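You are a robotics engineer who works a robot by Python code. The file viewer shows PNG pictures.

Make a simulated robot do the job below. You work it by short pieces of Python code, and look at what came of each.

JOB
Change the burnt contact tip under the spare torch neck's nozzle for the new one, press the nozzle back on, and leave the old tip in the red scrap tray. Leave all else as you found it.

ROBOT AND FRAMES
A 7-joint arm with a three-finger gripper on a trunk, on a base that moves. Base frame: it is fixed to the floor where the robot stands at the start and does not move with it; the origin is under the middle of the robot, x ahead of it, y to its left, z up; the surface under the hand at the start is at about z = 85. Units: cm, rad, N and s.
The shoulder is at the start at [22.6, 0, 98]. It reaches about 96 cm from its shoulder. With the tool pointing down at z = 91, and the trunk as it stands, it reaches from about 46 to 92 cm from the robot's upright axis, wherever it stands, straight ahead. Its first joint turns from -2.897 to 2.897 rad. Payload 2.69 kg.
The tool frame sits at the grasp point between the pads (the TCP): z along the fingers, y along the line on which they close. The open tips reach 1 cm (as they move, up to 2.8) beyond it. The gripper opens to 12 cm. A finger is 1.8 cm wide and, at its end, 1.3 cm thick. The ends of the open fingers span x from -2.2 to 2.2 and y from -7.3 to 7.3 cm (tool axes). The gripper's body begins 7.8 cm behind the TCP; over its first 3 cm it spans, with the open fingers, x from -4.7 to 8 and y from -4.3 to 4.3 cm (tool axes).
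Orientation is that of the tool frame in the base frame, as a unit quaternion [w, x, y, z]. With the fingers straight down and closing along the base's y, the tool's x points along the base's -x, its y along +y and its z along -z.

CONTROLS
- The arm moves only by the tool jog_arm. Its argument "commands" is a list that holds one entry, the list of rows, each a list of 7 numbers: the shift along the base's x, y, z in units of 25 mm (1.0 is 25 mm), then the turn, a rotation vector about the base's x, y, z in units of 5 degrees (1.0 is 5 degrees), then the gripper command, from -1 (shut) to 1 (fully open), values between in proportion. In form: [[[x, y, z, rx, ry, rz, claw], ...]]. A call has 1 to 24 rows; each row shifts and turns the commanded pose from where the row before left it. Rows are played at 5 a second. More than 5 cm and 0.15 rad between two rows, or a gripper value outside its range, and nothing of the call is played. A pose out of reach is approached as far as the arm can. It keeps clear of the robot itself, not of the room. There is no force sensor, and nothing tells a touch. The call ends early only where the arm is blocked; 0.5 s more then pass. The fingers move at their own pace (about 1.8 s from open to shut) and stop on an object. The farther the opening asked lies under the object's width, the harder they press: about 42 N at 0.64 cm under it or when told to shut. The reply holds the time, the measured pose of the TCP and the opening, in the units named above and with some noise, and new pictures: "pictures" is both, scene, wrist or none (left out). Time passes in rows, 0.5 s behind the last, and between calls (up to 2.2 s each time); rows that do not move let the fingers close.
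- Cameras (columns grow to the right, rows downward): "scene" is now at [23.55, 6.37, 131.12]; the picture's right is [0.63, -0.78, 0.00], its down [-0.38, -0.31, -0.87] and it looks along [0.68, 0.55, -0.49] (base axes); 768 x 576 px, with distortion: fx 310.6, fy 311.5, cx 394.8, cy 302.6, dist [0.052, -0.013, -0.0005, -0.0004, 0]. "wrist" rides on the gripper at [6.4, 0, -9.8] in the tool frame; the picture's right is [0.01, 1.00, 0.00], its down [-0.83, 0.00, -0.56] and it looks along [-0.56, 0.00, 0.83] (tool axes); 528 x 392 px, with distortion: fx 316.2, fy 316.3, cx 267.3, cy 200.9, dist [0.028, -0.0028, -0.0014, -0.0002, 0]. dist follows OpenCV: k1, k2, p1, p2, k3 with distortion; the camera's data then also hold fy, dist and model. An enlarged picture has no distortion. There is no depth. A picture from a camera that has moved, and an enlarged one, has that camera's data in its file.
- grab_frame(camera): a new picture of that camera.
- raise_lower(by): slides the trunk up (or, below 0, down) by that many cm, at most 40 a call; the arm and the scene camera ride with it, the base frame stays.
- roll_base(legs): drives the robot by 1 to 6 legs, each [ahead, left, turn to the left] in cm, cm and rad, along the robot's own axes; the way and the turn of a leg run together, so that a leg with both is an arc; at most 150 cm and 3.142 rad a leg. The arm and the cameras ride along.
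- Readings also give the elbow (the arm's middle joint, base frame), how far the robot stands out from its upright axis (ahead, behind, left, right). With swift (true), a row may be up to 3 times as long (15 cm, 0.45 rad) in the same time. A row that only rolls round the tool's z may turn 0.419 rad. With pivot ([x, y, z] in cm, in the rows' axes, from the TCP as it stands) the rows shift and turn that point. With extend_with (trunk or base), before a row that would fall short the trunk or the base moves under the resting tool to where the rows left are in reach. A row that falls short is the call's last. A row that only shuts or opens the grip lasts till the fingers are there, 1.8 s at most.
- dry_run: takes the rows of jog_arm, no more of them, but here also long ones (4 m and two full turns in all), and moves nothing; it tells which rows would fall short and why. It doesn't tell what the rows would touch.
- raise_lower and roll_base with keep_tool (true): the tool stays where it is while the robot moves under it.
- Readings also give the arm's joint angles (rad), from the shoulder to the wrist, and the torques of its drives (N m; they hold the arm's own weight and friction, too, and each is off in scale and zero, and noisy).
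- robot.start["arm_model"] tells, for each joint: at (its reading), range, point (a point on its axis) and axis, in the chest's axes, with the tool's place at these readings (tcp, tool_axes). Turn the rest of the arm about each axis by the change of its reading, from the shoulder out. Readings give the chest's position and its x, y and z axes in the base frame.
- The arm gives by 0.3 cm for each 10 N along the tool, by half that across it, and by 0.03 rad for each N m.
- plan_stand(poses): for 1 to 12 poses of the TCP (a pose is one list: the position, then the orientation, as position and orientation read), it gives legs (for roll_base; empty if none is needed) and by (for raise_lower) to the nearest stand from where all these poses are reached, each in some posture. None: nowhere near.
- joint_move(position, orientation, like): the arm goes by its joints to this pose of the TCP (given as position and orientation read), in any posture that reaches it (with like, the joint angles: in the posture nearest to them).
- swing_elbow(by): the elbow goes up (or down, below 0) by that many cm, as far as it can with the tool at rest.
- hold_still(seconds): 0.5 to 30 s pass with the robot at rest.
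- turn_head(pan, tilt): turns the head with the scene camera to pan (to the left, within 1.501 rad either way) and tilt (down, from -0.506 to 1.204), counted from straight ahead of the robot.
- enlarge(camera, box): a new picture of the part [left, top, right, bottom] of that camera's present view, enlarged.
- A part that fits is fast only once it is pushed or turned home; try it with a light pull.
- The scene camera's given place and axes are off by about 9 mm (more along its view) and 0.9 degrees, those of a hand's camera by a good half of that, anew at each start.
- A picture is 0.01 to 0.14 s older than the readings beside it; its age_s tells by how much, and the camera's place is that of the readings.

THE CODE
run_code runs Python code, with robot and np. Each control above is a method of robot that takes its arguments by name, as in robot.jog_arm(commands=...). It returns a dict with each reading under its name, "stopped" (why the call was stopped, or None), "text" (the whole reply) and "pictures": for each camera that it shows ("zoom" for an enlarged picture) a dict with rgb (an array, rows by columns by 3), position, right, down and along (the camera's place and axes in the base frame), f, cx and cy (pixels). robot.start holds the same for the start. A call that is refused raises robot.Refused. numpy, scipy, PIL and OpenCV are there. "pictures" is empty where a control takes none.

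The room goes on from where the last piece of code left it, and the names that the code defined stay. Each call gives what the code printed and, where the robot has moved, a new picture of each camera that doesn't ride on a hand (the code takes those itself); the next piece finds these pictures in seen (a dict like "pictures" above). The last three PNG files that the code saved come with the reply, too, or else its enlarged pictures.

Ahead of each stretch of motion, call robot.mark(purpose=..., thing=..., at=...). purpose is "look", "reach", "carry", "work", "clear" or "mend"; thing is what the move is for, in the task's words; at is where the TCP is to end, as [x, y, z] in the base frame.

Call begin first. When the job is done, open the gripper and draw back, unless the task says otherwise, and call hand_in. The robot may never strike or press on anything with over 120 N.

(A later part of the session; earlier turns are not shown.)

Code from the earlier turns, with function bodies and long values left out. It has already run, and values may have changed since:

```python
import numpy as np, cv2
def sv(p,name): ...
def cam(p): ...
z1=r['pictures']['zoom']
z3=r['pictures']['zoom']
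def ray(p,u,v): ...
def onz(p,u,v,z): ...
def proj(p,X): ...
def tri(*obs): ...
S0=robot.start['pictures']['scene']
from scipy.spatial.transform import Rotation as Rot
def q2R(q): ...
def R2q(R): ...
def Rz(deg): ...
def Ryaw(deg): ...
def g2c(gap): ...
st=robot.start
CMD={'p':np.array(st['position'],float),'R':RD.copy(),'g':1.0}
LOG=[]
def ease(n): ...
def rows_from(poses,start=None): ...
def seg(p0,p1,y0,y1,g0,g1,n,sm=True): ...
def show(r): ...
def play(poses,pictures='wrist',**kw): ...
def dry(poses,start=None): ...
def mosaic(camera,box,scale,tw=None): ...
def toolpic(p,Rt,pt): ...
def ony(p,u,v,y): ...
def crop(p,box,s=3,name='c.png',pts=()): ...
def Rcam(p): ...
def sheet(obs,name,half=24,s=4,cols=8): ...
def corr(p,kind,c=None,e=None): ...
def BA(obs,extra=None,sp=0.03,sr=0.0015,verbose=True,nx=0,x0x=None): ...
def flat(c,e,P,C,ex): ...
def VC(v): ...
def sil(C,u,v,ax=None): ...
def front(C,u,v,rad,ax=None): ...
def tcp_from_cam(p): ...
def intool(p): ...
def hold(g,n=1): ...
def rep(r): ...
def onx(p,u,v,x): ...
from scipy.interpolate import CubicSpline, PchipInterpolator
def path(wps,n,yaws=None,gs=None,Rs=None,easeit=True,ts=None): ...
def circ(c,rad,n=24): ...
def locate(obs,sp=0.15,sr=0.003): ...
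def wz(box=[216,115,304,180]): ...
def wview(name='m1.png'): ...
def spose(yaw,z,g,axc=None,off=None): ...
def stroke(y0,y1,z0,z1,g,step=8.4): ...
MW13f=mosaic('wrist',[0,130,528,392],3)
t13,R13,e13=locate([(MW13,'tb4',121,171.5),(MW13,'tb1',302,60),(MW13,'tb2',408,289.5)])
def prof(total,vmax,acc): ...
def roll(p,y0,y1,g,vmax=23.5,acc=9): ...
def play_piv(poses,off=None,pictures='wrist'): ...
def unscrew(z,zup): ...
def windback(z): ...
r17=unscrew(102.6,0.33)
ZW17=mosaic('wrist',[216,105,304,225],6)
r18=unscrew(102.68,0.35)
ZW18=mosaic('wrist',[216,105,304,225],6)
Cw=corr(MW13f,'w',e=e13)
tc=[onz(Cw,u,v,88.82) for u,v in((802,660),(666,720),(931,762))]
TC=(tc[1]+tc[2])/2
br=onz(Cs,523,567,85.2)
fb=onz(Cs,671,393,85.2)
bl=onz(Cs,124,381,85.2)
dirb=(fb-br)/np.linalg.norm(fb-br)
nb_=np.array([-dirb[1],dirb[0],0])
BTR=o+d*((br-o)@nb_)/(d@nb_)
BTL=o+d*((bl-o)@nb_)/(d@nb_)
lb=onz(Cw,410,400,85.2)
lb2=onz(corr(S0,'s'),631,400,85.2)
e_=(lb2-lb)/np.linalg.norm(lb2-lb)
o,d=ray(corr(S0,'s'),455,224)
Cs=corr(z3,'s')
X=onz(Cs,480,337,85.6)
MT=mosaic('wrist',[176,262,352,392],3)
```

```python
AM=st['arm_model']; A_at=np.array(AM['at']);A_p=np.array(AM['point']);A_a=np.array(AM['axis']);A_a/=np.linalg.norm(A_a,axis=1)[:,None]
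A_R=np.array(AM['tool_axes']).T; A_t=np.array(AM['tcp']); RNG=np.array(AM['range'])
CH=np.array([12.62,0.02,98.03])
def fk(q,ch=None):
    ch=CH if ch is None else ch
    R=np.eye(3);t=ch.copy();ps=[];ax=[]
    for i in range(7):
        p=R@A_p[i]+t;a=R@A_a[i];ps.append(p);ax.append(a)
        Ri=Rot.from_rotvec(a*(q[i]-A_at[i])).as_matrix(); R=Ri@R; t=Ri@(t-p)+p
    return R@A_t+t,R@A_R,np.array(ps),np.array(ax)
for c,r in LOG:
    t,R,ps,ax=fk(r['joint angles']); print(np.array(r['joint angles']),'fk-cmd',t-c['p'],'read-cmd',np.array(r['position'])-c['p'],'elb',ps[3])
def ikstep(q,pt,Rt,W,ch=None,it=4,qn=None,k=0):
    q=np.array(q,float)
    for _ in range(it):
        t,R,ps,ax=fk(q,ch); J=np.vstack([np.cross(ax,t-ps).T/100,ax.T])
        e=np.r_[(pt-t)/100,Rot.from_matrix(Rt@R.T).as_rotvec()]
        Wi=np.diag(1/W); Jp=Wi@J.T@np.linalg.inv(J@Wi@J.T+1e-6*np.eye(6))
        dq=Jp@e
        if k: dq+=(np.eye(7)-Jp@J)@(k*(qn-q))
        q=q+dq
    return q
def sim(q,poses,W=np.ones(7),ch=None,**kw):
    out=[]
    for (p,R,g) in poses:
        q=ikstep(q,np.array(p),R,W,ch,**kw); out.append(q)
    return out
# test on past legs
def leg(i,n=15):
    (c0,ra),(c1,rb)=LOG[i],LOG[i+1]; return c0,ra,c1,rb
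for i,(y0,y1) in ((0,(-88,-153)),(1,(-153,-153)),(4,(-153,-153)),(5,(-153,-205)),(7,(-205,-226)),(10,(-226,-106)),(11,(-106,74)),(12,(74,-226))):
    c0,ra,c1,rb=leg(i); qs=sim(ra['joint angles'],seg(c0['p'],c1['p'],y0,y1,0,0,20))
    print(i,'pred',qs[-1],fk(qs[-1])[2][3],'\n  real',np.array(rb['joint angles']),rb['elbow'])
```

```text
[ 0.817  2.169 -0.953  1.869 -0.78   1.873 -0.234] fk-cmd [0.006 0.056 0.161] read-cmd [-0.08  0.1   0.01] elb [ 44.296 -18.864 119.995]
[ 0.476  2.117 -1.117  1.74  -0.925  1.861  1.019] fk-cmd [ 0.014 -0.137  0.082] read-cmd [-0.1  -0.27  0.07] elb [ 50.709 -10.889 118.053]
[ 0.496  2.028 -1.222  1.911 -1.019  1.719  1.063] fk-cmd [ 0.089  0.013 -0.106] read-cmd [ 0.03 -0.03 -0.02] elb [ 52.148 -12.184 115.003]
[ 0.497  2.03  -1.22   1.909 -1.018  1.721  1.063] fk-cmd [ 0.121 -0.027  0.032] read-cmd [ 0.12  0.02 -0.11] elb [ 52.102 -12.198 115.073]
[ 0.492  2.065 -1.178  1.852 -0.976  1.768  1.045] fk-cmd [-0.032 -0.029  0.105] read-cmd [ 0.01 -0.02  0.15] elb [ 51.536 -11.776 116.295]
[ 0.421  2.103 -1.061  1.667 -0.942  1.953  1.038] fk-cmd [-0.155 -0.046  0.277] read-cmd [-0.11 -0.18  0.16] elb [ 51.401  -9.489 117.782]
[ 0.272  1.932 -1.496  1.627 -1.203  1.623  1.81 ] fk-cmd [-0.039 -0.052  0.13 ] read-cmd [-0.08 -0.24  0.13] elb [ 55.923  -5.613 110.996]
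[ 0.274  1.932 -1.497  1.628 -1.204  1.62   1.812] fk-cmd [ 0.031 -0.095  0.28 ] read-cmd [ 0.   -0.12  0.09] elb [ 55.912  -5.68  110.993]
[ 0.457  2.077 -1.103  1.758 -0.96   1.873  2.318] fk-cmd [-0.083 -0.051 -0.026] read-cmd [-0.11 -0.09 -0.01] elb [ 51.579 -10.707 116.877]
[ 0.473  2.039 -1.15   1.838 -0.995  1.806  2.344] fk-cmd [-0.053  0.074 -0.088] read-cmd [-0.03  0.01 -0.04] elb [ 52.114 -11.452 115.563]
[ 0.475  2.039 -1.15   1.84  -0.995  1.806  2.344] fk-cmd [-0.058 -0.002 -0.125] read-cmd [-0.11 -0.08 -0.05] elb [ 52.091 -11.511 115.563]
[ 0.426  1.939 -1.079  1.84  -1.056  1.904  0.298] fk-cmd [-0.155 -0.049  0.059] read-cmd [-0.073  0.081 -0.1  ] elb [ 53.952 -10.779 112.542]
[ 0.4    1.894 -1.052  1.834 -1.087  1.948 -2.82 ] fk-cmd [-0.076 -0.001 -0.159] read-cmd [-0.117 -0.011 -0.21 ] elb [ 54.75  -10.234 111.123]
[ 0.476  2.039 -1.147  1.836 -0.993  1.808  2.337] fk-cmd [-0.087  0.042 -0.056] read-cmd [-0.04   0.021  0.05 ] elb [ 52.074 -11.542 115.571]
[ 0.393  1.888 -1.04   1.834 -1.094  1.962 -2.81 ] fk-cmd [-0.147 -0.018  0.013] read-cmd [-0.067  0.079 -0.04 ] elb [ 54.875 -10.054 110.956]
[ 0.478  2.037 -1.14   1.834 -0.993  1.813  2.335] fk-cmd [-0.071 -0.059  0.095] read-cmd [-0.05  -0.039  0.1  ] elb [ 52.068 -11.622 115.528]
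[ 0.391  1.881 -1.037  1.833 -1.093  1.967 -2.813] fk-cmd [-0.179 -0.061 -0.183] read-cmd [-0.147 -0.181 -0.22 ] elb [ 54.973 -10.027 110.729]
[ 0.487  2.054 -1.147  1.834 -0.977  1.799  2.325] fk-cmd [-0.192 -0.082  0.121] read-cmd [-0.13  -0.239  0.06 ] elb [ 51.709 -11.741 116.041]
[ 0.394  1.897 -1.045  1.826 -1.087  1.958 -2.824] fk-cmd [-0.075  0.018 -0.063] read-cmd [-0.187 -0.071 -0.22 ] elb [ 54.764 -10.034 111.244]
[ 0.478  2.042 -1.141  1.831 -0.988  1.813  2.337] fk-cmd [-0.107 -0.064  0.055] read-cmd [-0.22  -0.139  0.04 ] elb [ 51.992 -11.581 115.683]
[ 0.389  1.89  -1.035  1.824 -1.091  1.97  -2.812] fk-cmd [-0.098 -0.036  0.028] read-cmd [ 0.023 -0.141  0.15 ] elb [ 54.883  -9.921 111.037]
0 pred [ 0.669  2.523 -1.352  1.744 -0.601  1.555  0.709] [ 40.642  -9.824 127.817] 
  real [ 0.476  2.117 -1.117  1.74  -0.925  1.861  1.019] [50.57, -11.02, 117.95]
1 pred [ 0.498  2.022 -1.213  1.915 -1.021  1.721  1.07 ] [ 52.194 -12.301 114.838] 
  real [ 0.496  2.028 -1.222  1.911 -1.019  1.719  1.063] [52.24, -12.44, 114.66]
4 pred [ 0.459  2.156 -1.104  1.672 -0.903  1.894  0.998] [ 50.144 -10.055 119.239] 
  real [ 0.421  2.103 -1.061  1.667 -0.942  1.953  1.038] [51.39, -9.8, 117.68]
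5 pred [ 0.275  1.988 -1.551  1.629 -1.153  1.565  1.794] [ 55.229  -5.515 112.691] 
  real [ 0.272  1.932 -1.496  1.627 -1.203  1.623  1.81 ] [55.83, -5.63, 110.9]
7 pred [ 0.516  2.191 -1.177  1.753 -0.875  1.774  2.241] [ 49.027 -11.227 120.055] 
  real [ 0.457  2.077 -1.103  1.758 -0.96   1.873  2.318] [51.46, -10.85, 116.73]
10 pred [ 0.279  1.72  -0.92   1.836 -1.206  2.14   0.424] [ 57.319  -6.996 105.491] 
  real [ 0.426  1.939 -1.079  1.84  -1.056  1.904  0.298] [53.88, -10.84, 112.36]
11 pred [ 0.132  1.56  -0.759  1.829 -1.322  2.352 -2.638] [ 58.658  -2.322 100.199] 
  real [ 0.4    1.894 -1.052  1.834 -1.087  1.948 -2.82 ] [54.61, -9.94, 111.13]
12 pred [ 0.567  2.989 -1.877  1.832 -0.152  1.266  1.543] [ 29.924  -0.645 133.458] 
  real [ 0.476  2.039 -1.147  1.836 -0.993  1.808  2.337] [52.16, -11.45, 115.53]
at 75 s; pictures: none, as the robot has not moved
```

```python
def segd(a,b,c,d,n=25):
    A=a+(b-a)*np.linspace(0,1,n)[:,None];B=c+(d-c)*np.linspace(0,1,4*n)[:,None]
    return np.min(np.linalg.norm(A[:,None]-B[None],axis=2))
OB={'boardtop':(BTR,BTL),'boardside':(BTR,br),'torch':(np.array([56.15,22.88,86]),np.array([56.15,22.88,99.3])),'noz':(np.array([65.85,28.86,85]),np.array([65.85,28.86,93.3])),'ladder':(lb,np.array([93.1,43,110.5]))}
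def clear(q,ch=None):
    t,R,ps,ax=fk(q,ch); sh,el,wr=ps[1],ps[3],ps[5]
    camp=t+R@np.array([7.3,0,-10.5])
    parts={'up':(sh,el,5.5),'elb':(el,el,7),'fore':(el,wr,5.3),'wrist':(wr,wr,6),'hand':(wr,t-R[:,2]*8,5.6),'fing':(t-R[:,2]*8,t+R[:,2]*3,2.8),'cam':(camp,camp,2.5)}
    return {(pn,on):segd(a,b,*o)-r for pn,(a,b,r) in parts.items() for on,o in OB.items()}
def report(qs,ch=None,skip=0):
    best={}
    for i,q in enumerate(qs[skip:]):
        for k,v in clear(q,ch).items():
            if k not in best or v<best[k][0]: best[k]=(v,i+skip)
    print('  ',[(k,round(v[0],1),v[1]) for k,v in sorted(best.items(),key=lambda kv:kv[1][0])[:6]])
    print('   qend',qs[-1],'elbow',fk(qs[-1],ch)[2][3],'qmin',np.min(qs,0),'qmax',np.max(qs,0))
LD=np.array([-0.345,0.939,0])
def Rtilt(yaw,al,az=None):
    d=LD if az is None else np.array([np.cos(np.radians(az)),np.sin(np.radians(az)),0])
    axis=np.cross([0,0,-1.],d); return Rot.from_rotvec(axis*np.radians(al)).as_matrix()@Ryaw(yaw)
def tpath(wps,yaws,als,gs,n,az=None,ts=None):
    W=np.array(wps,float)
    if ts is None:
        L=np.r_[0,np.cumsum(np.linalg.norm(np.diff(W,axis=0),axis=1))]; ts=L/L[-1]
    sp=PchipInterpolator(ts,W); sy=PchipInterpolator(ts,yaws); sa=PchipInterpolator(ts,als)
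    return [(sp(t),Rtilt(sy(t),sa(t),az),float(np.interp(t,ts,gs))) for t in ease(n)]
END=np.array([66.0,61.8,85.8])
qnow=np.array(r18['joint angles'])
for al in (30,36):
  for dz,up in ((0,0),(5.5,0),(0,6),(5.5,6)):
    ch=CH+[0,0,dz]; Rt_=Rtilt(21,al); tz=Rt_[:,2]; tcp=END-4.2*tz
    p0=np.array([56.4,22.8,103+max(dz,3)])
    q=sim(qnow,[(p0,Ryaw(74),0)]*2,ch=ch)[-1]
    z0=fk(q,ch)[2][3][2]
    while fk(q,ch)[2][3][2]<z0+up: q=ikstep(q,p0,Ryaw(74),np.ones(7),ch,it=2,qn=q+np.array([0,0.02,0,0,0,0,0]),k=1)
    P=tpath([p0,[63,35,105],[68,48,101],tcp-tz*7.5,tcp],[74,50,30,21,21],[0,8,24,al,al],[-1]*5,24)
    qs=sim(q,P,np.array([1,1,1,1,1,1,.3]),ch); print(al,dz,up,tcp); report(qs,ch,3)
```

```text
30 0 0 [66.724 59.828 89.437]
   [(('fore', 'torch'), np.float64(-1.3), 23), (('elb', 'torch'), np.float64(-0.7), 23), (('up', 'torch'), np.float64(0.8), 23), (('fing', 'torch'), np.float64(3.5), 3), (('cam', 'boardtop'), np.float64(3.8), 15), (('cam', 'boardside'), np.float64(3.8), 15)]
   qend [-0.419  1.663 -1.341  0.755 -1.322  1.406 -2.325] elbow [ 53.907  17.713 102.157] qmin [-0.419  1.663 -1.341  0.725 -1.322  1.406 -2.809] qmax [ 0.352  1.953 -1.022  1.727 -1.071  2.004 -2.318]
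30 5.5 0 [66.724 59.828 89.437]
   [(('fore', 'torch'), np.float64(0.9), 23), (('elb', 'torch'), np.float64(1.1), 23), (('up', 'torch'), np.float64(2.6), 23), (('cam', 'boardtop'), np.float64(3.8), 15), (('cam', 'boardside'), np.float64(3.8), 15), (('fing', 'torch'), np.float64(4.4), 3)]
   qend [-0.389  1.577 -1.353  0.823 -1.369  1.339 -2.32 ] elbow [ 54.631  16.851 104.492] qmin [-0.389  1.577 -1.353  0.817 -1.369  1.339 -2.793] qmax [ 0.37   1.892 -1.054  1.801 -1.104  1.961 -2.295]
30 0 6 [66.724 59.828 89.437]
   [(('fore', 'torch'), np.float64(0.9), 23), (('elb', 'torch'), np.float64(1.1), 23), (('up', 'torch'), np.float64(2.6), 23), (('fing', 'torch'), np.float64(3.5), 3), (('cam', 'boardtop'), np.float64(3.8), 15), (('cam', 'boardside'), np.float64(3.8), 15)]
   qend [-0.408  1.756 -1.575  0.755 -1.08   1.32  -2.359] elbow [ 53.704  17.313 104.639] qmin [-0.408  1.756 -1.575  0.725 -1.08   1.32  -2.942] qmax [ 0.47   2.151 -1.166  1.727 -0.917  1.81  -2.359]
30 5.5 6 [66.724 59.828 89.437]
   [(('fore', 'torch'), np.float64(3.2), 23), (('elb', 'torch'), np.float64(3.2), 23), (('cam', 'boardtop'), np.float64(3.8), 15), (('cam', 'boardside'), np.float64(3.8), 15), (('fing', 'torch'), np.float64(4.4), 3), (('up', 'torch'), np.float64(4.7), 23)]
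   qend [-0.378  1.673 -1.576  0.823 -1.137  1.247 -2.352] elbow [ 54.604  16.531 107.18 ] qmin [-0.378  1.673 -1.576  0.817 -1.137  1.247 -2.911] qmax [ 0.476  2.092 -1.188  1.801 -0.962  1.77  -2.334]
36 0 0 [66.852 59.482 89.197]
   [(('fore', 'torch'), np.float64(-1.3), 23), (('elb', 'torch'), np.float64(0.9), 23), (('up', 'torch'), np.float64(2.4), 23), (('fing', 'torch'), np.float64(3.5), 3), (('cam', 'boardtop'), np.float64(4.1), 14), (('cam', 'boardside'), np.float64(4.1), 14)]
   qend [-0.337  1.611 -1.299  0.868 -1.302  1.329 -2.317] elbow [ 55.415  15.11  100.425] qmin [-0.337  1.611 -1.299  0.861 -1.302  1.329 -2.809] qmax [ 0.352  1.953 -1.022  1.728 -1.071  2.004 -2.304]
36 5.5 0 [66.852 59.482 89.197]
   [(('fore', 'torch'), np.float64(0.4), 23), (('elb', 'torch'), np.float64(2.1), 23), (('up', 'torch'), np.float64(3.6), 23), (('cam', 'boardtop'), np.float64(4.1), 14), (('cam', 'boardside'), np.float64(4.1), 14), (('fing', 'torch'), np.float64(4.3), 3)]
   qend [-0.315  1.524 -1.315  0.917 -1.351  1.267 -2.327] elbow [ 55.793  14.436 102.722] qmin [-0.315  1.524 -1.315  0.917 -1.351  1.267 -2.793] qmax [ 0.37   1.892 -1.054  1.801 -1.104  1.961 -2.298]
36 0 6 [66.852 59.482 89.197]
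   [(('fore', 'torch'), np.float64(0.7), 23), (('elb', 'torch'), np.float64(2.3), 23), (('fing', 'torch'), np.float64(3.5), 3), (('up', 'torch'), np.float64(3.8), 23), (('cam', 'boardtop'), np.float64(4.1), 14), (('cam', 'boardside'), np.float64(4.1), 14)]
   qend [-0.32   1.718 -1.532  0.868 -1.055  1.229 -2.36 ] elbow [ 55.299  14.566 103.456] qmin [-0.32   1.718 -1.532  0.861 -1.055  1.229 -2.942] qmax [ 0.471  2.151 -1.166  1.728 -0.917  1.81  -2.355]
36 5.5 6 [66.852 59.482 89.197]
   [(('fore', 'torch'), np.float64(2.7), 23), (('elb', 'torch'), np.float64(4.0), 23), (('cam', 'boardtop'), np.float64(4.1), 14), (('cam', 'boardside'), np.float64(4.1), 14), (('fing', 'torch'), np.float64(4.3), 3), (('hand', 'boardtop'), np.float64(4.8), 10)]
   qend [-0.3    1.632 -1.537  0.917 -1.115  1.164 -2.366] elbow [ 55.911  13.996 105.837] qmin [-0.3    1.632 -1.537  0.917 -1.115  1.164 -2.912] qmax [ 0.476  2.092 -1.188  1.802 -0.962  1.77  -2.345]
at 75 s; pictures: none, as the robot has not moved
```

```python
def swing(q,p,R,up,ch=None):
    z0=fk(q,ch)[2][3][2]
    for _ in range(300):
        t,Rr,ps,ax=fk(q,ch)
        if ps[3][2]>=z0+up: break
        J=np.vstack([np.cross(ax,t-ps).T/100,ax.T]); n=np.linalg.svd(J)[2][-1]
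        dz=fk(q+1e-3*n,ch)[2][3][2]-ps[3][2]
        if abs(dz)<1e-5: break
        q2=ikstep(q+0.02*np.sign(dz)*n,p,R,np.ones(7),ch,it=2)
        if np.any(q2>RNG[:,1])or np.any(q2<RNG[:,0]): break
        q=q2
    return q
for dz in (0,5.5):
  for al,az in ((25,110),(30,110),(30,95),(36,110),(36,95)):
    ch=CH+[0,0,dz]; Rt_=Rtilt(15,al,az); tcp=END-4.2*Rt_[:,2]
    q=ikstep(np.array([-0.4,1.66,-1.34,0.8,-1.32,1.4,-2.3]),tcp,Rt_,np.ones(7),ch,it=30)
    line=[]
    for up in range(7):
        c=clear(q,ch); 
        mt=min(v for k,v in c.items() if k[1]=='torch'); mb=min(v for k,v in c.items() if k[1].startswith('board'))
        line.append('z%.0f T%.1f B%.1f'%(fk(q,ch)[2][3][2],mt,mb)); q=swing(q,tcp,Rt_,1.8,ch)
    print(dz,al,az,'j4 %.2f'%q[3],line)
```

```text
0 25 110 j4 0.63 ['z103 T-0.6 B2.7', 'z105 T0.9 B2.5', 'z107 T2.6 B2.2', 'z109 T4.5 B1.8', 'z111 T6.7 B1.1', 'z111 T7.2 B0.9', 'z111 T7.2 B0.9']
0 30 110 j4 0.76 ['z102 T-1.2 B4.9', 'z104 T0.5 B4.7', 'z106 T2.1 B4.5', 'z108 T3.7 B4.2', 'z110 T5.3 B3.7', 'z112 T7.0 B3.1', 'z113 T8.0 B2.7']
0 30 95 j4 1.00 ['z102 T-0.1 B3.1', 'z104 T1.3 B3.0', 'z106 T2.7 B2.9', 'z108 T4.0 B2.7', 'z110 T5.4 B2.4', 'z112 T6.7 B2.2', 'z114 T8.2 B1.8']
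0 36 110 j4 0.87 ['z101 T-1.2 B7.2', 'z102 T0.1 B7.0', 'z104 T1.3 B6.9', 'z106 T2.6 B6.7', 'z108 T3.8 B6.4', 'z110 T5.1 B6.0', 'z112 T6.4 B5.4']
0 36 95 j4 1.12 ['z101 T0.1 B4.5', 'z103 T1.2 B4.5', 'z105 T2.3 B4.4', 'z107 T3.3 B4.3', 'z109 T4.4 B4.1', 'z111 T5.6 B3.9', 'z113 T6.7 B3.7']
5.5 25 110 j4 0.72 ['z106 T1.2 B3.0', 'z108 T2.9 B2.9', 'z110 T4.6 B2.7', 'z112 T6.4 B2.4', 'z113 T8.3 B2.0', 'z115 T10.4 B1.3', 'z115 T10.6 B1.3']
5.5 30 110 j4 0.83 ['z105 T1.2 B4.9', 'z107 T2.7 B4.9', 'z108 T4.2 B4.7', 'z110 T5.7 B4.5', 'z112 T7.1 B4.2', 'z114 T8.6 B3.8', 'z116 T10.2 B3.2']
5.5 30 95 j4 1.05 ['z105 T2.1 B3.1', 'z107 T3.5 B3.0', 'z109 T4.8 B2.9', 'z111 T6.1 B2.8', 'z113 T7.4 B2.6', 'z114 T8.6 B2.4', 'z116 T10.0 B2.1']
5.5 36 110 j4 0.92 ['z103 T0.7 B7.1', 'z105 T2.1 B7.0', 'z107 T3.4 B6.9', 'z109 T4.6 B6.7', 'z111 T5.8 B6.5', 'z112 T7.1 B6.2', 'z114 T8.3 B5.8']
5.5 36 95 j4 1.16 ['z104 T1.7 B4.5', 'z105 T2.9 B4.5', 'z107 T4.0 B4.4', 'z109 T5.1 B4.3', 'z111 T6.2 B4.1', 'z113 T7.3 B4.0', 'z115 T8.3 B3.8']
at 75 s; pictures: none, as the robot has not moved
```

```python
al=35; Rt_=Rtilt(21,al); tz=Rt_[:,2]; TRAYTCP=END-4.2*tz; print(TRAYTCP)
Wt=np.array([1,1,1,1,1,1,.3])
p0=np.array([CMD['p'][0],CMD['p'][1],105.6])
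q0=sim(qnow,[(p0,Ryaw(74),0)]*2)[-1]; print(q0)
for mid,ma in (([66.5,41,104.5],20),([67.5,45,103.5],25),([68.5,49,101],30)):
    P1=tpath([p0,[61.5,31,106],mid],[74,52,28],[0,7,ma],[-1]*3,14)
    qs=sim(q0,P1,Wt); print(mid,ma); report(qs,None,3)
    for up in (8,11):
        q=swing(qs[-1],P1[-1][0],P1[-1][1],up); print('  swung',q,fk(q)[2][3])
        P2=tpath([mid,TRAYTCP-tz*8,TRAYTCP],[28,21,21],[ma,al,al],[-1]*3,14)
        q2=sim(q,P2,Wt); report(q2)
```

```text
[66.831 59.538 89.24 ]
[ 0.373  1.929 -1.011  1.762 -1.066  2.006 -2.826]
[66.5, 41, 104.5] 20
   [(('fing', 'torch'), np.float64(3.4), 3), (('hand', 'boardtop'), np.float64(6.0), 13), (('hand', 'boardside'), np.float64(6.0), 13), (('fing', 'boardtop'), np.float64(8.1), 12), (('fing', 'boardside'), np.float64(8.1), 12), (('fing', 'noz'), np.float64(8.2), 5)]
   qend [-0.014  1.885 -1.203  1.159 -1.195  1.738 -2.295] elbow [ 56.423   3.793 110.361] qmin [-0.014  1.885 -1.203  1.159 -1.195  1.738 -2.805] qmax [ 0.358  1.948 -1.022  1.738 -1.073  1.999 -2.295]
  swung [ 0.036  2.163 -1.618  1.159 -0.766  1.504 -2.452] [ 52.693   2.47  117.993]
   [(('fore', 'torch'), np.float64(2.4), 13), (('elb', 'torch'), np.float64(3.6), 13), (('cam', 'boardtop'), np.float64(4.3), 5), (('cam', 'boardside'), np.float64(4.3), 5), (('up', 'torch'), np.float64(5.1), 13), (('hand', 'boardtop'), np.float64(5.9), 1)]
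   qend [-0.34   1.816 -1.741  0.851 -0.838  1.17  -2.415] elbow [ 54.531  14.993 106.18 ] qmin [-0.34   1.816 -1.741  0.841 -0.838  1.17  -2.446] qmax [ 0.017  2.147 -1.622  1.137 -0.766  1.489 -2.409]
  swung [ 0.036  2.163 -1.618  1.159 -0.766  1.504 -2.452] [ 52.693   2.47  117.993]
   [(('fore', 'torch'), np.float64(2.4), 13), (('elb', 'torch'), np.float64(3.6), 13), (('cam', 'boardtop'), np.float64(4.3), 5), (('cam', 'boardside'), np.float64(4.3), 5), (('up', 'torch'), np.float64(5.1), 13), (('hand', 'boardtop'), np.float64(5.9), 1)]
   qend [-0.34   1.816 -1.741  0.851 -0.838  1.17  -2.415] elbow [ 54.531  14.993 106.18 ] qmin [-0.34   1.816 -1.741  0.841 -0.838  1.17  -2.446] qmax [ 0.017  2.147 -1.622  1.137 -0.766  1.489 -2.409]
[67.5, 45, 103.5] 25
   [(('fing', 'torch'), np.float64(4.3), 3), (('hand', 'boardtop'), np.float64(5.5), 10), (('hand', 'boardside'), np.float64(5.5), 10), (('cam', 'boardtop'), np.float64(6.1), 13), (('cam', 'boardside'), np.float64(6.1), 13), (('fing', 'boardtop'), np.float64(7.7), 10)]
   qend [-0.092  1.85  -1.213  1.057 -1.21   1.669 -2.336] elbow [ 56.444   6.465 109.136] qmin [-0.092  1.85  -1.213  1.057 -1.21   1.669 -2.798] qmax [ 0.355  1.948 -1.024  1.733 -1.074  1.998 -2.336]
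  swung [-0.058  2.145 -1.716  1.057 -0.688  1.427 -2.508] [ 52.884   5.264 117.148]
   [(('fore', 'torch'), np.float64(3.0), 13), (('elb', 'torch'), np.float64(4.2), 13), (('cam', 'boardtop'), np.float64(4.2), 3), (('cam', 'boardside'), np.float64(4.2), 3), (('up', 'torch'), np.float64(5.7), 13), (('hand', 'boardtop'), np.float64(6.0), 0)]
   qend [-0.347  1.849 -1.819  0.851 -0.752  1.145 -2.442] elbow [ 54.232  15.099 107.096] qmin [-0.347  1.849 -1.819  0.842 -0.752  1.145 -2.501] qmax [-0.071  2.131 -1.719  1.043 -0.688  1.414 -2.442]
  swung [-0.06   2.158 -1.741  1.057 -0.663  1.418 -2.519] [ 52.66    5.314 117.484]
   [(('fore', 'torch'), np.float64(3.2), 13), (('cam', 'boardtop'), np.float64(4.2), 3), (('cam', 'boardside'), np.float64(4.2), 3), (('elb', 'torch'), np.float64(4.4), 13), (('up', 'torch'), np.float64(5.9), 13), (('hand', 'boardtop'), np.float64(6.0), 0)]
   qend [-0.35   1.859 -1.842  0.851 -0.725  1.138 -2.45 ] elbow [ 54.133  15.142 107.367] qmin [-0.35   1.859 -1.842  0.842 -0.725  1.138 -2.511] qmax [-0.074  2.144 -1.743  1.043 -0.663  1.406 -2.45 ]
[68.5, 49, 101] 30
   [(('cam', 'boardtop'), np.float64(4.9), 13), (('cam', 'boardside'), np.float64(4.9), 13), (('fing', 'torch'), np.float64(5.3), 3), (('hand', 'boardtop'), np.float64(5.3), 9), (('hand', 'boardside'), np.float64(5.3), 9), (('fing', 'boardtop'), np.float64(7.6), 8)]
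   qend [-0.16   1.792 -1.224  0.975 -1.227  1.579 -2.383] elbow [ 56.514   8.846 107.096] qmin [-0.16   1.792 -1.225  0.975 -1.227  1.579 -2.792] qmax [ 0.352  1.948 -1.026  1.728 -1.076  1.996 -2.377]
  swung [-0.139  2.088 -1.787  0.976 -0.637  1.34  -2.56 ] [ 53.516   7.829 115.159]
   [(('fore', 'torch'), np.float64(3.5), 13), (('elb', 'torch'), np.float64(4.6), 13), (('cam', 'boardtop'), np.float64(4.7), 1), (('cam', 'boardside'), np.float64(4.7), 1), (('up', 'torch'), np.float64(6.1), 13), (('fore', 'boardtop'), np.float64(6.1), 13)]
   qend [-0.354  1.872 -1.871  0.851 -0.693  1.13  -2.461] elbow [ 54.005  15.202 107.694] qmin [-0.354  1.872 -1.871  0.843 -0.693  1.13  -2.548] qmax [-0.148  2.078 -1.789  0.969 -0.637  1.33  -2.461]
  swung [-0.167  2.163 -1.951  0.976 -0.471  1.299 -2.63 ] [ 52.258   8.323 117.045]
   [(('fore', 'torch'), np.float64(4.6), 13), (('cam', 'boardtop'), np.float64(4.7), 1), (('cam', 'boardside'), np.float64(4.7), 1), (('elb', 'torch'), np.float64(5.7), 13), (('fore', 'boardtop'), np.float64(5.8), 13), (('fore', 'boardside'), np.float64(5.8), 13)]
   qend [-0.38   1.933 -2.026  0.851 -0.519  1.092 -2.521] elbow [ 53.229  15.643 109.34 ] qmin [-0.38   1.933 -2.026  0.843 -0.519  1.092 -2.617] qmax [-0.175  2.153 -1.952  0.969 -0.468  1.289 -2.521]
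at 75 s; pictures: none, as the robot has not moved
```

```python
robot.mark(purpose='carry',thing='burnt contact tip',at=[float(x) for x in TRAYTCP])
pc=CMD['p'].copy()
P=[(np.array([pc[0],pc[1],z]),Ryaw(74),-1) for z in (103.3,103.8,104.4,105.1,105.8)]
p0=P[-1][0]; MID=np.array([68.7,49,101])
P+=tpath([p0,[62,31,106.3],[67,41,104.5],MID],[74,54,36,26],[0,7,20,30],[-1]*4,17)
report(sim(qnow,P,Wt),None,7)
d=dry(P)
if d['every row is in reach']:
    r19=play(P); rep(r19)
    print(sorted(clear(np.array(r19['joint angles'])).items(),key=lambda kv:kv[1])[:4])
    MW19=mosaic('wrist',[0,0,528,392],2); sv(MW19,'m1.png')
    ZS19=robot.enlarge(camera='scene',box=[410,345,480,400])['pictures']['zoom']; sv(ZS19,'m2.png')
    ZW19=mosaic('wrist',[216,105,304,225],6); sv(ZW19,'m3.png')
```

```text
[(('fing', 'torch'), np.float64(2.6), 7), (('cam', 'boardtop'), np.float64(4.9), 21), (('cam', 'boardside'), np.float64(4.9), 21), (('hand', 'boardtop'), np.float64(6.3), 16), (('hand', 'boardside'), np.float64(6.3), 16), (('fing', 'noz'), np.float64(8.3), 10)]
   qend [-0.163  1.793 -1.226  0.965 -1.227  1.58  -2.355] elbow [ 56.474   8.96  107.137] qmin [-0.163  1.793 -1.226  0.965 -1.227  1.58  -2.828] qmax [ 0.386  1.954 -1.01   1.815 -1.062  2.007 -2.355]
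every row is in reach
at 75 s; pictures: scene
```

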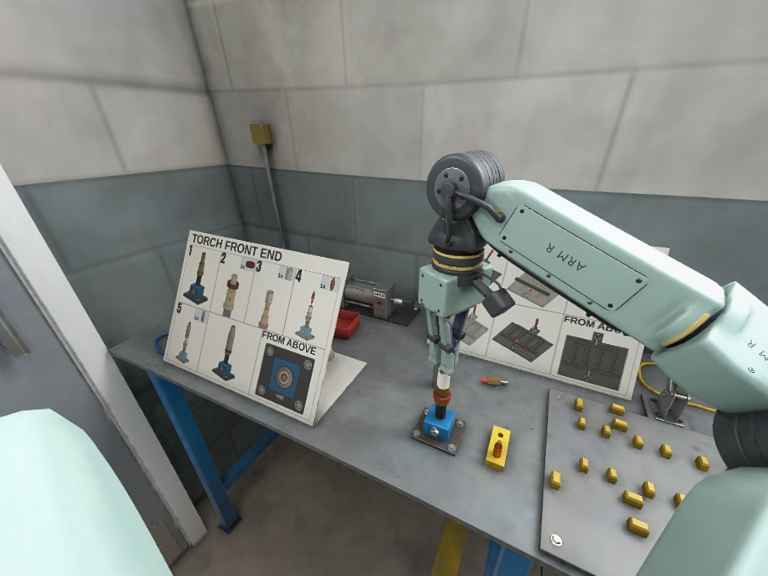

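```python
print(repr(d['every row is in reach']))
r19=play(P); rep(r19)
print(sorted(clear(np.array(r19['joint angles'])).items(),key=lambda kv:kv[1])[:4])
MW19=mosaic('wrist',[0,0,528,392],2); sv(MW19,'m1.png')
ZS19=robot.enlarge(camera='scene',box=[410,345,480,400])['pictures']['zoom']; sv(ZS19,'m2.png')
ZW19=mosaic('wrist',[216,105,304,225],6); sv(ZW19,'m3.png')
```

```text
''
t 79.5 pos [68.52, 49.03, 101.05] yaw 25.44 toolz [-0.174  0.467 -0.867] gap 1.01 stopped None
  cmd [ 68.7  49.  101. ] diff [-0.18  0.03  0.05] rot diff [-0.002 -0.     0.004]
  q [-0.159, 1.819, -1.265, 0.96, -1.183, 1.566, -2.367] tau [0.49, 20.89, 8.46, -0.15, 0.27, -0.57, 0.05] elbow [56.35, 8.84, 107.61] chest [12.61, 0.02, 97.74]
  TCPcam [ 68.383  49.159 101.166] minus cmd [-0.317  0.159  0.166] tilt [0.001 0.    0.004]
[(('cam', 'boardtop'), np.float64(4.7695903285813)), (('cam', 'boardside'), np.float64(4.7695903285813)), (('hand', 'boardtop'), np.float64(7.272897220456354)), (('hand', 'boardside'), np.float64(7.272897220456354))]
at 79 s; pictures: scene, m1.png, m2.png, m3.png
```

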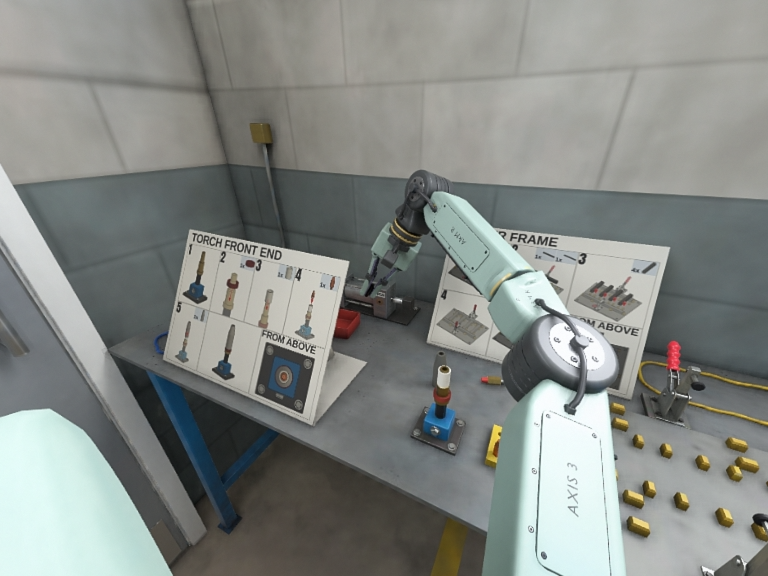

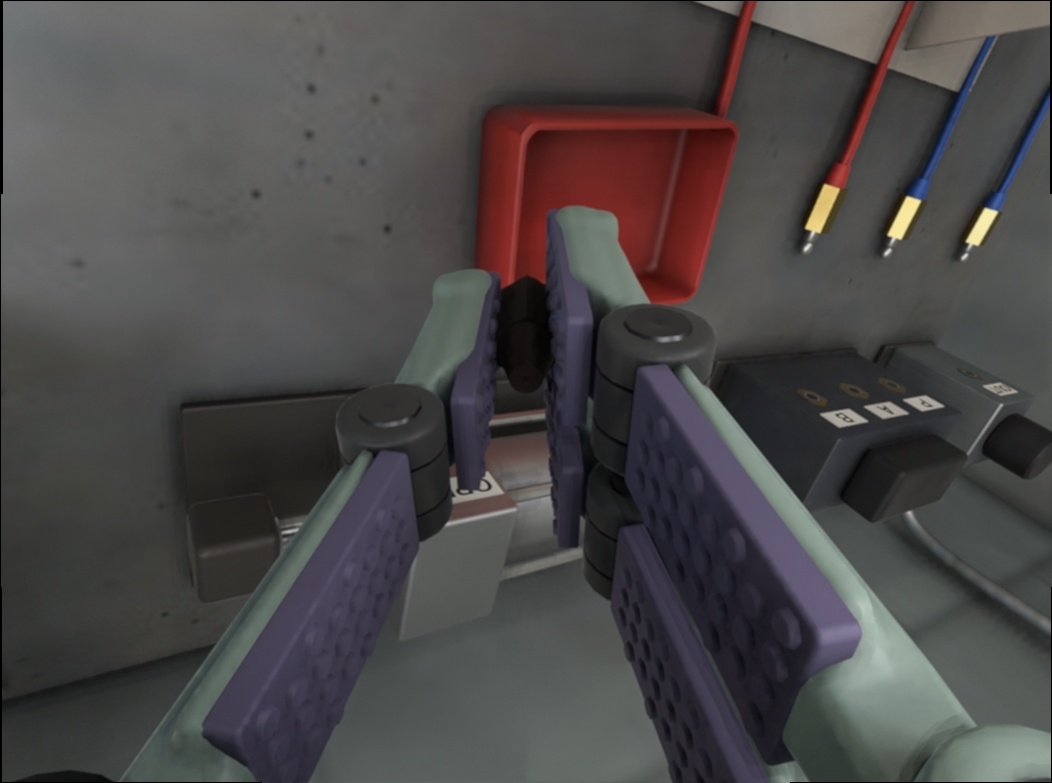

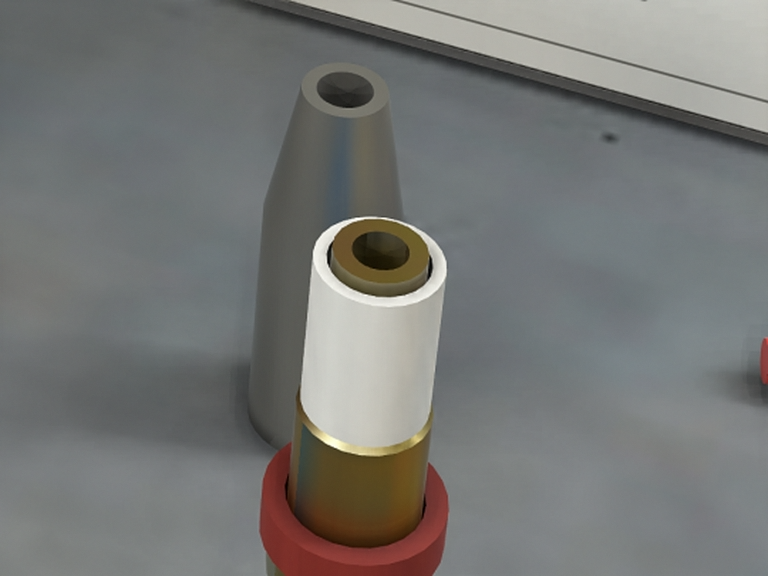

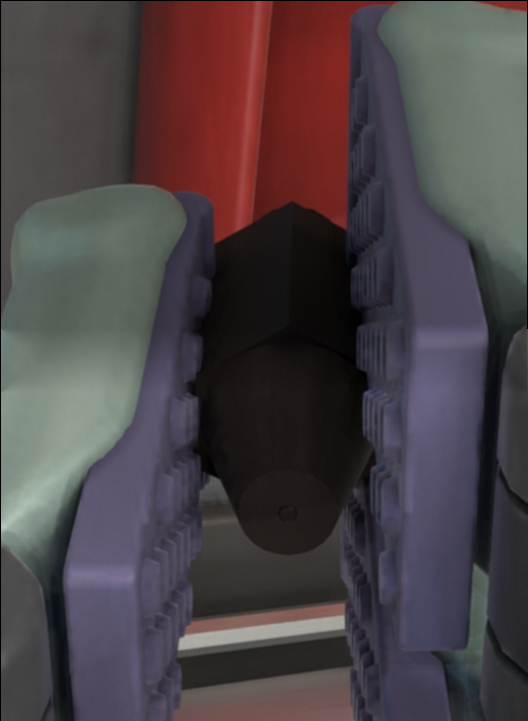

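```python
t19,R19=rep(r19)
u,v=proj(corr(S0,'s'),t19+R19@[0,0,3]); ZT19=robot.enlarge(camera='scene',box=[int(u-24),int(v-18),int(u+24),int(v+18)])['pictures']['zoom']
C=corr(ZT19,'s'); im=ZT19['rgb'].copy()
for k in (3.1,3.6,4.1,4.6):
    a=proj(C,t19+R19@[0.03,0.07,k]); cv2.drawMarker(im,(int(a[0]),int(a[1])),(0,255,0),cv2.MARKER_CROSS,9,1)
sv(im,'m1.png')
Cw=corr(MW19,'w')
print([onz(Cw,u,v,88.82) for u,v in((522,122),(741,122),(694,301))])
C=corr(ZS19,'s'); print('hole',onz(C,380.5,250,99.28),np.linalg.norm(onz(C,352,248,99.28)-onz(C,409,252,99.28)),'brass',np.linalg.norm(onz(C,333,246,99.28)-onz(C,429,254,99.28)),'parked',onz(C,345,90,93.29))
```

```text
TCPcam [ 68.383  49.159 101.166] minus cmd [-0.317  0.159  0.166] tilt [0.001 0.    0.004]
[array([64.421, 54.879, 88.82 ]), array([60.696, 64.861, 88.82 ]), array([68.45 , 67.818, 88.82 ])]
hole [56.161 22.874 99.28 ] 0.8352235073527908 brass 1.4059852273086269 parked [65.735 28.804 93.29 ]
at 79 s; pictures: m1.png
```

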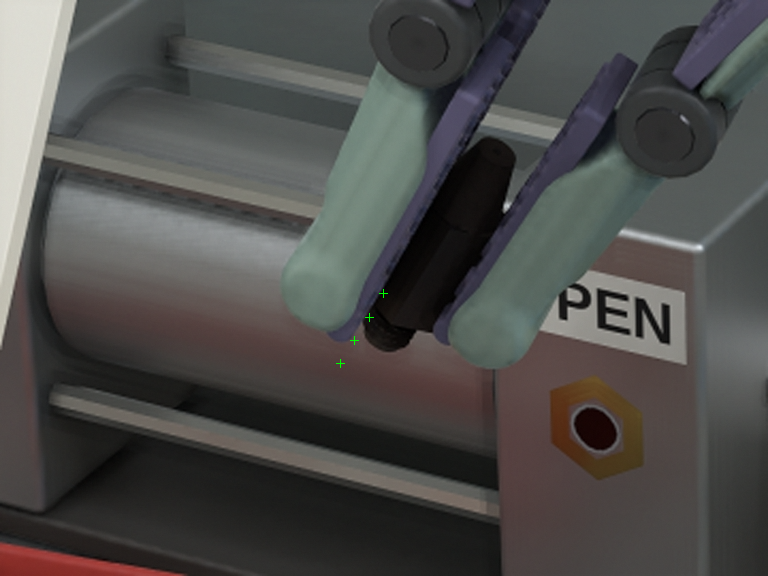

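```python
r20=robot.swing_elbow(by=9); show(r20); print(r20['text'])
END=np.array([66.3,61.9,86.0]); Rt_=Rtilt(21,35); tz=Rt_[:,2]; TRAYTCP=END-3.85*tz
P2=tpath([CMD['p'],TRAYTCP-tz*7.5+[0,0,0.8],TRAYTCP],[26,22,21],[30,35,35],[-1]*3,14)
q2=sim(np.array(r20['joint angles']),P2,Wt); report(q2)
for p in P2: print(p[0],p[0]+p[1][:,2]*3.85)
d=dry(P2)
```

```text
t 80.8 pos [68.5, 49.0, 101.07] yaw 25.44 toolz [-0.174  0.467 -0.867] gap 1.01 stopped None
  cmd [ 68.7  49.  101. ] diff [-0.2   0.    0.07] rot diff [-0.002 -0.     0.004]
  q [-0.168, 2.155, -1.939, 0.965, -0.483, 1.307, -2.595] tau [0.26, 20.0, 6.99, -5.64, 0.36, -0.39, -0.06] elbow [52.2, 8.36, 116.78] chest [12.53, -0.0, 97.94]
clock: 80.8
position: [68.5, 49.0, 101.07]
orientation: [-0.033, -0.219, 0.941, 0.256]
finger_gap: 1.01
joint angles: [-0.168, 2.155, -1.939, 0.965, -0.483, 1.307, -2.595]
joint torques: [0.26, 20.0, 6.99, -5.64, 0.36, -0.39, -0.06]
elbow: [52.2, 8.36, 116.78]
trunk travel left (down, up): [-55.7, 5.7]
robot x, y, heading: [0.1, -0.23, -0.003]
stands out: [78.3, 30.6, 52.5, 30.6]
chest position: [12.53, -0.0, 97.94]
chest axes: [[1.0, 0.0, 0.0002], [0.0, 1.0, -0.0001], [-0.0002, 0.0001, 1.0]]
head pan, tilt: [0.675, 0.511]
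   [(('fore', 'torch'), np.float64(4.2), 13), (('cam', 'boardtop'), np.float64(4.6), 1), (('cam', 'boardside'), np.float64(4.6), 1), (('elb', 'torch'), np.float64(5.1), 13), (('fore', 'boardtop'), np.float64(5.8), 13), (('fore', 'boardside'), np.float64(5.8), 13)]
   qend [-0.392  1.918 -2.015  0.82  -0.535  1.107 -2.523] elbow [ 53.17   16.095 108.857] qmin [-0.392  1.918 -2.015  0.802 -0.535  1.107 -2.587] qmax [-0.18   2.144 -1.942  0.954 -0.484  1.299 -2.523]
[ 68.699  49.593 100.714] [68.024 51.431 97.399]
[ 68.694  50.416 100.283] [68.004 52.296 96.995]
[68.683 51.406 99.709] [67.975 53.335 96.453]
[68.664 52.495 98.995] [67.937 54.475 95.774]
[68.635 53.619 98.152] [67.891 55.645 94.964]
[68.597 54.714 97.201] [67.84  56.773 94.037]
[68.549 55.724 96.168] [67.788 57.797 93.014]
[68.447 56.64  95.063] [67.686 58.713 91.909]
[68.249 57.475 93.897] [67.488 59.548 90.744]
[67.992 58.201 92.723] [67.23  60.274 89.57 ]
[67.713 58.801 91.6  ] [66.951 60.874 88.447]
[67.447 59.269 90.589] [66.685 61.343 87.436]
[67.223 59.609 89.754] [66.461 61.682 86.6  ]
[67.062 59.827 89.153] [66.3 61.9 86. ]
every row is in reach
at 81 s; pictures: scene
```

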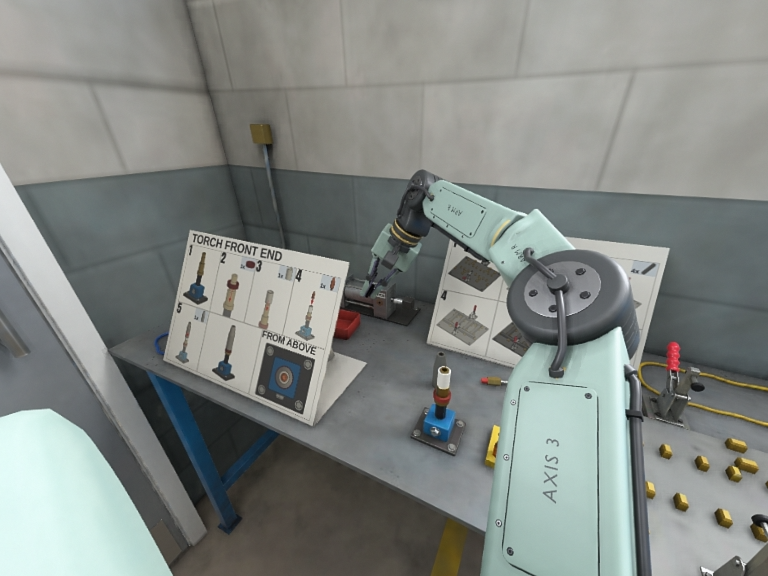

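```python
END=np.array([66.05,62.6,86.0]); TRAYTCP=END-3.85*tz
robot.mark(purpose='carry',thing='burnt contact tip',at=[float(x) for x in TRAYTCP])
P2=tpath([CMD['p'],TRAYTCP-tz*7.5+[0,0,0.8],TRAYTCP],[26,22,21],[30,35,35],[-1]*3,14)
report(sim(np.array(r20['joint angles']),P2,Wt))
r21=play(P2); rep(r21)
print(sorted(clear(np.array(r21['joint angles'])).items(),key=lambda kv:kv[1])[:4])
MW21=mosaic('wrist',[0,0,528,392],2); sv(MW21,'m1.png')
sv(robot.enlarge(camera='scene',box=[310,270,400,345])['pictures']['zoom'],'m2.png')
```

```text
[(('fore', 'torch'), np.float64(4.0), 13), (('elb', 'torch'), np.float64(4.6), 13), (('cam', 'boardtop'), np.float64(4.6), 1), (('cam', 'boardside'), np.float64(4.6), 1), (('fore', 'boardtop'), np.float64(5.2), 13), (('fore', 'boardside'), np.float64(5.2), 13)]
   qend [-0.415  1.911 -2.017  0.793 -0.538  1.114 -2.521] elbow [ 52.87   16.822 108.592] qmin [-0.415  1.911 -2.017  0.777 -0.538  1.114 -2.587] qmax [-0.182  2.143 -1.942  0.951 -0.485  1.3   -2.521]
t 84.4 pos [66.77, 60.56, 89.16] yaw 21.08 toolz [-0.197  0.534 -0.822] gap 1.01 stopped None
  cmd [66.812 60.527 89.153] diff [-0.042  0.033  0.007] rot diff [-0.005 -0.003  0.004]
  q [-0.387, 1.827, -1.791, 0.789, -0.791, 1.176, -2.443] tau [0.28, 22.82, 7.98, -3.1, 0.49, -0.44, -0.07] elbow [53.53, 16.85, 106.31] chest [12.62, -0.22, 97.91]
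  TCPcam [66.713 60.66  89.352] minus cmd [-0.099  0.134  0.199] tilt [-0.003 -0.004  0.002]
[(('fore', 'torch'), np.float64(2.2828538201338002)), (('elb', 'torch'), np.float64(2.888030314132351)), (('up', 'torch'), np.float64(4.388030314132351)), (('fore', 'boardtop'), np.float64(5.5803698214567445))]
at 84 s; pictures: scene, m1.png, m2.png
```

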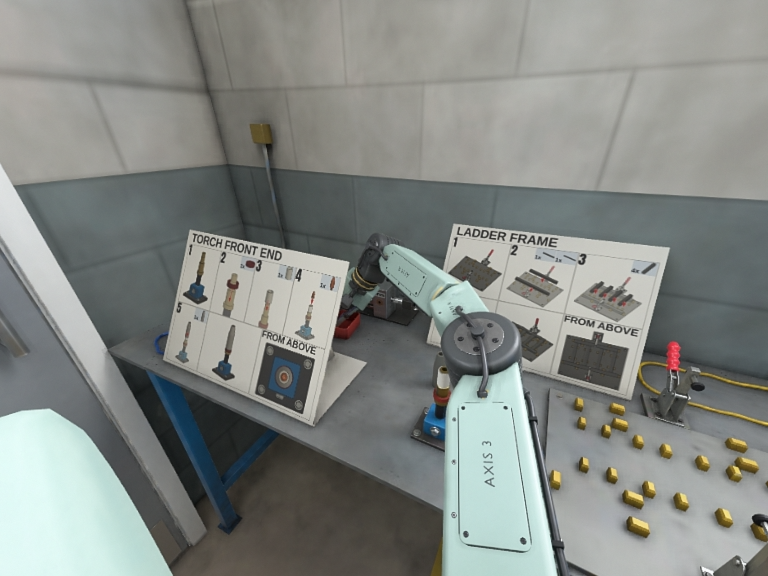

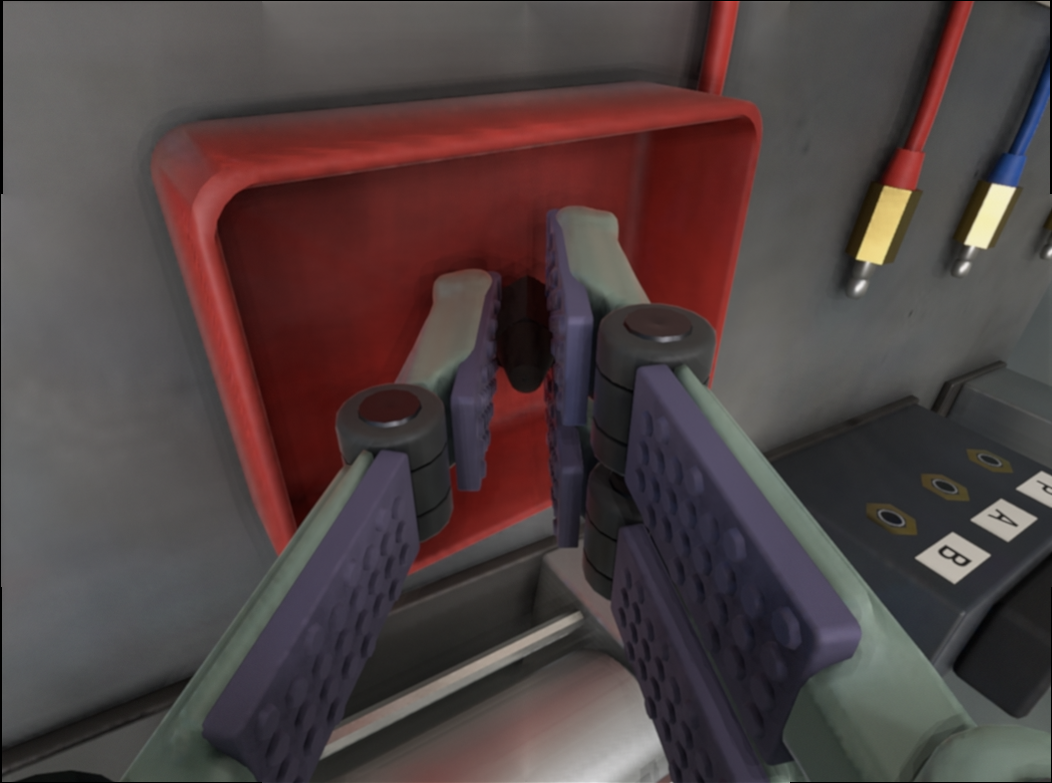

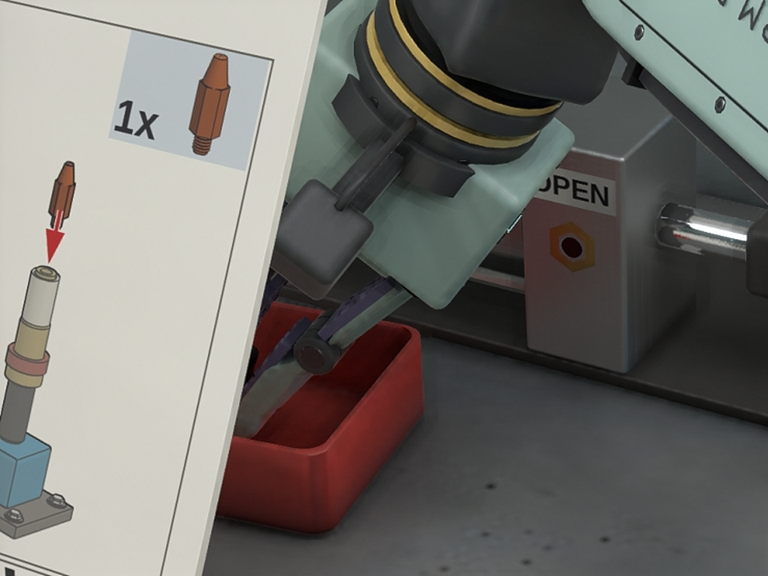

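```python
robot.mark(purpose='clear',thing='burnt contact tip',at=[68.7,49,101])
g=g2c(2.2)
P=hold(g,3)+tpath([CMD['p'],TRAYTCP-tz*7.5+[0,0,0.8],[68.7,50.5,100.5]],[21,21,22],[35,35,30],[g,g,g2c(2.6)],12)
report(sim(np.array(r21['joint angles']),P,Wt))
r22=play(P); rep(r22)
MW22=mosaic('wrist',[176,20,440,216],3); sv(MW22,'m1.png')
```

```text
[(('fore', 'torch'), np.float64(2.2), 1), (('elb', 'torch'), np.float64(2.9), 1), (('cam', 'boardtop'), np.float64(4.2), 14), (('cam', 'boardside'), np.float64(4.2), 14), (('up', 'torch'), np.float64(4.4), 1), (('fore', 'boardtop'), np.float64(5.7), 1)]
   qend [-0.185  2.028 -1.721  0.912 -0.735  1.376 -2.431] elbow [ 53.956   9.451 113.458] qmin [-0.384  1.824 -1.789  0.778 -0.79   1.17  -2.448] qmax [-0.185  2.028 -1.721  0.912 -0.735  1.376 -2.431]
t 88.1 pos [68.7, 50.42, 100.39] yaw 21.59 toolz [-0.165  0.474 -0.865] gap 2.59 stopped None
  cmd [ 68.7  50.5 100.5] diff [-0.   -0.08 -0.11] rot diff [ 0.004 -0.007 -0.003]
  q [-0.171, 1.977, -1.607, 0.93, -0.853, 1.4, -2.386] tau [-0.1, 20.72, 7.89, -3.16, 0.42, -0.36, -0.08] elbow [54.63, 9.0, 112.12] chest [12.57, -0.07, 97.98]
  TCPcam [ 68.394  50.636 100.672] minus cmd [-0.306  0.136  0.172] tilt [ 0.007 -0.007 -0.   ]
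at 88 s; pictures: scene, m1.png
```

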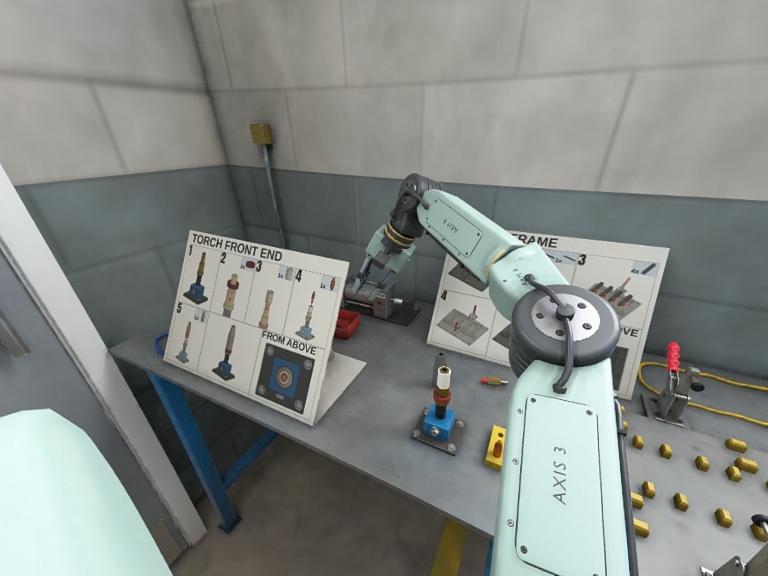

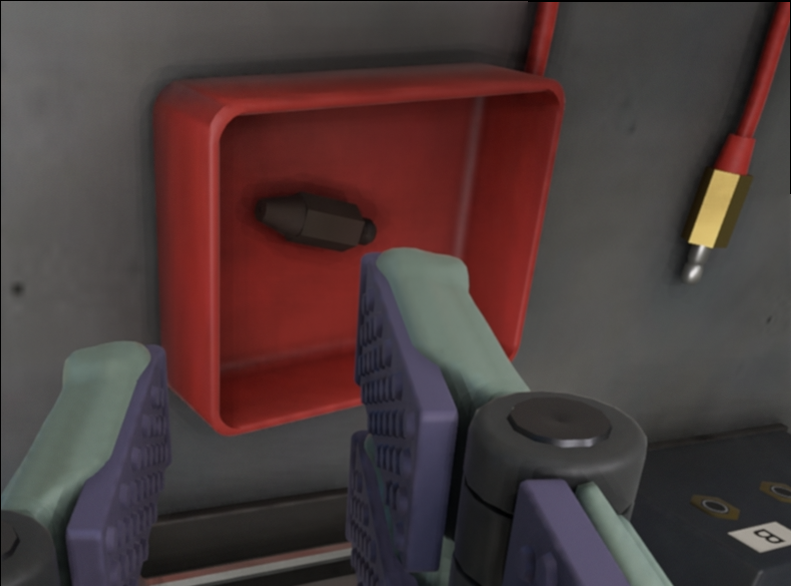

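```python
OB['handle']=(np.array([47.7,-16,95.5]),np.array([53,-15,88.]))
robot.mark(purpose='reach',thing='new contact tip',at=[57.42,12.98,89.5])
NT=np.array([57.63,12.91])
pn=spose(14,93.6,0,axc=NT)[0]
g=g2c(2.6)
P=tpath([CMD['p'],[68.3,39,102],[66,25,101.5],[60.5,15,98],pn],[22,19,16,14,14],[30,17,4,0,0],[g]*5,21)
report(sim(np.array(r22['joint angles']),P,Wt)); d=dry(P)
rows=np.array(rows_from(P)); print(np.abs(np.linalg.norm(rows[:,:3],axis=1)).max()*2.5,np.linalg.norm(rows[:,3:6],axis=1).max()*5)
```

```text
[(('fing', 'noz'), np.float64(2.7), 10), (('cam', 'boardtop'), np.float64(4.2), 0), (('cam', 'boardside'), np.float64(4.2), 0), (('hand', 'torch'), np.float64(4.8), 20), (('fing', 'torch'), np.float64(5.4), 14), (('hand', 'boardtop'), np.float64(7.1), 3)]
   qend [ 0.904  2.227 -1.347  2.101 -0.898  1.413 -2.168] elbow [ 42.66  -19.895 120.629] qmin [-0.16   1.988 -1.61   0.935 -0.898  1.413 -2.382] qmax [ 0.904  2.279 -1.342  2.101 -0.84   1.58  -2.168]
every row is in reach
2.7195273889819935 2.8252181509994347
at 88 s; pictures: scene
```

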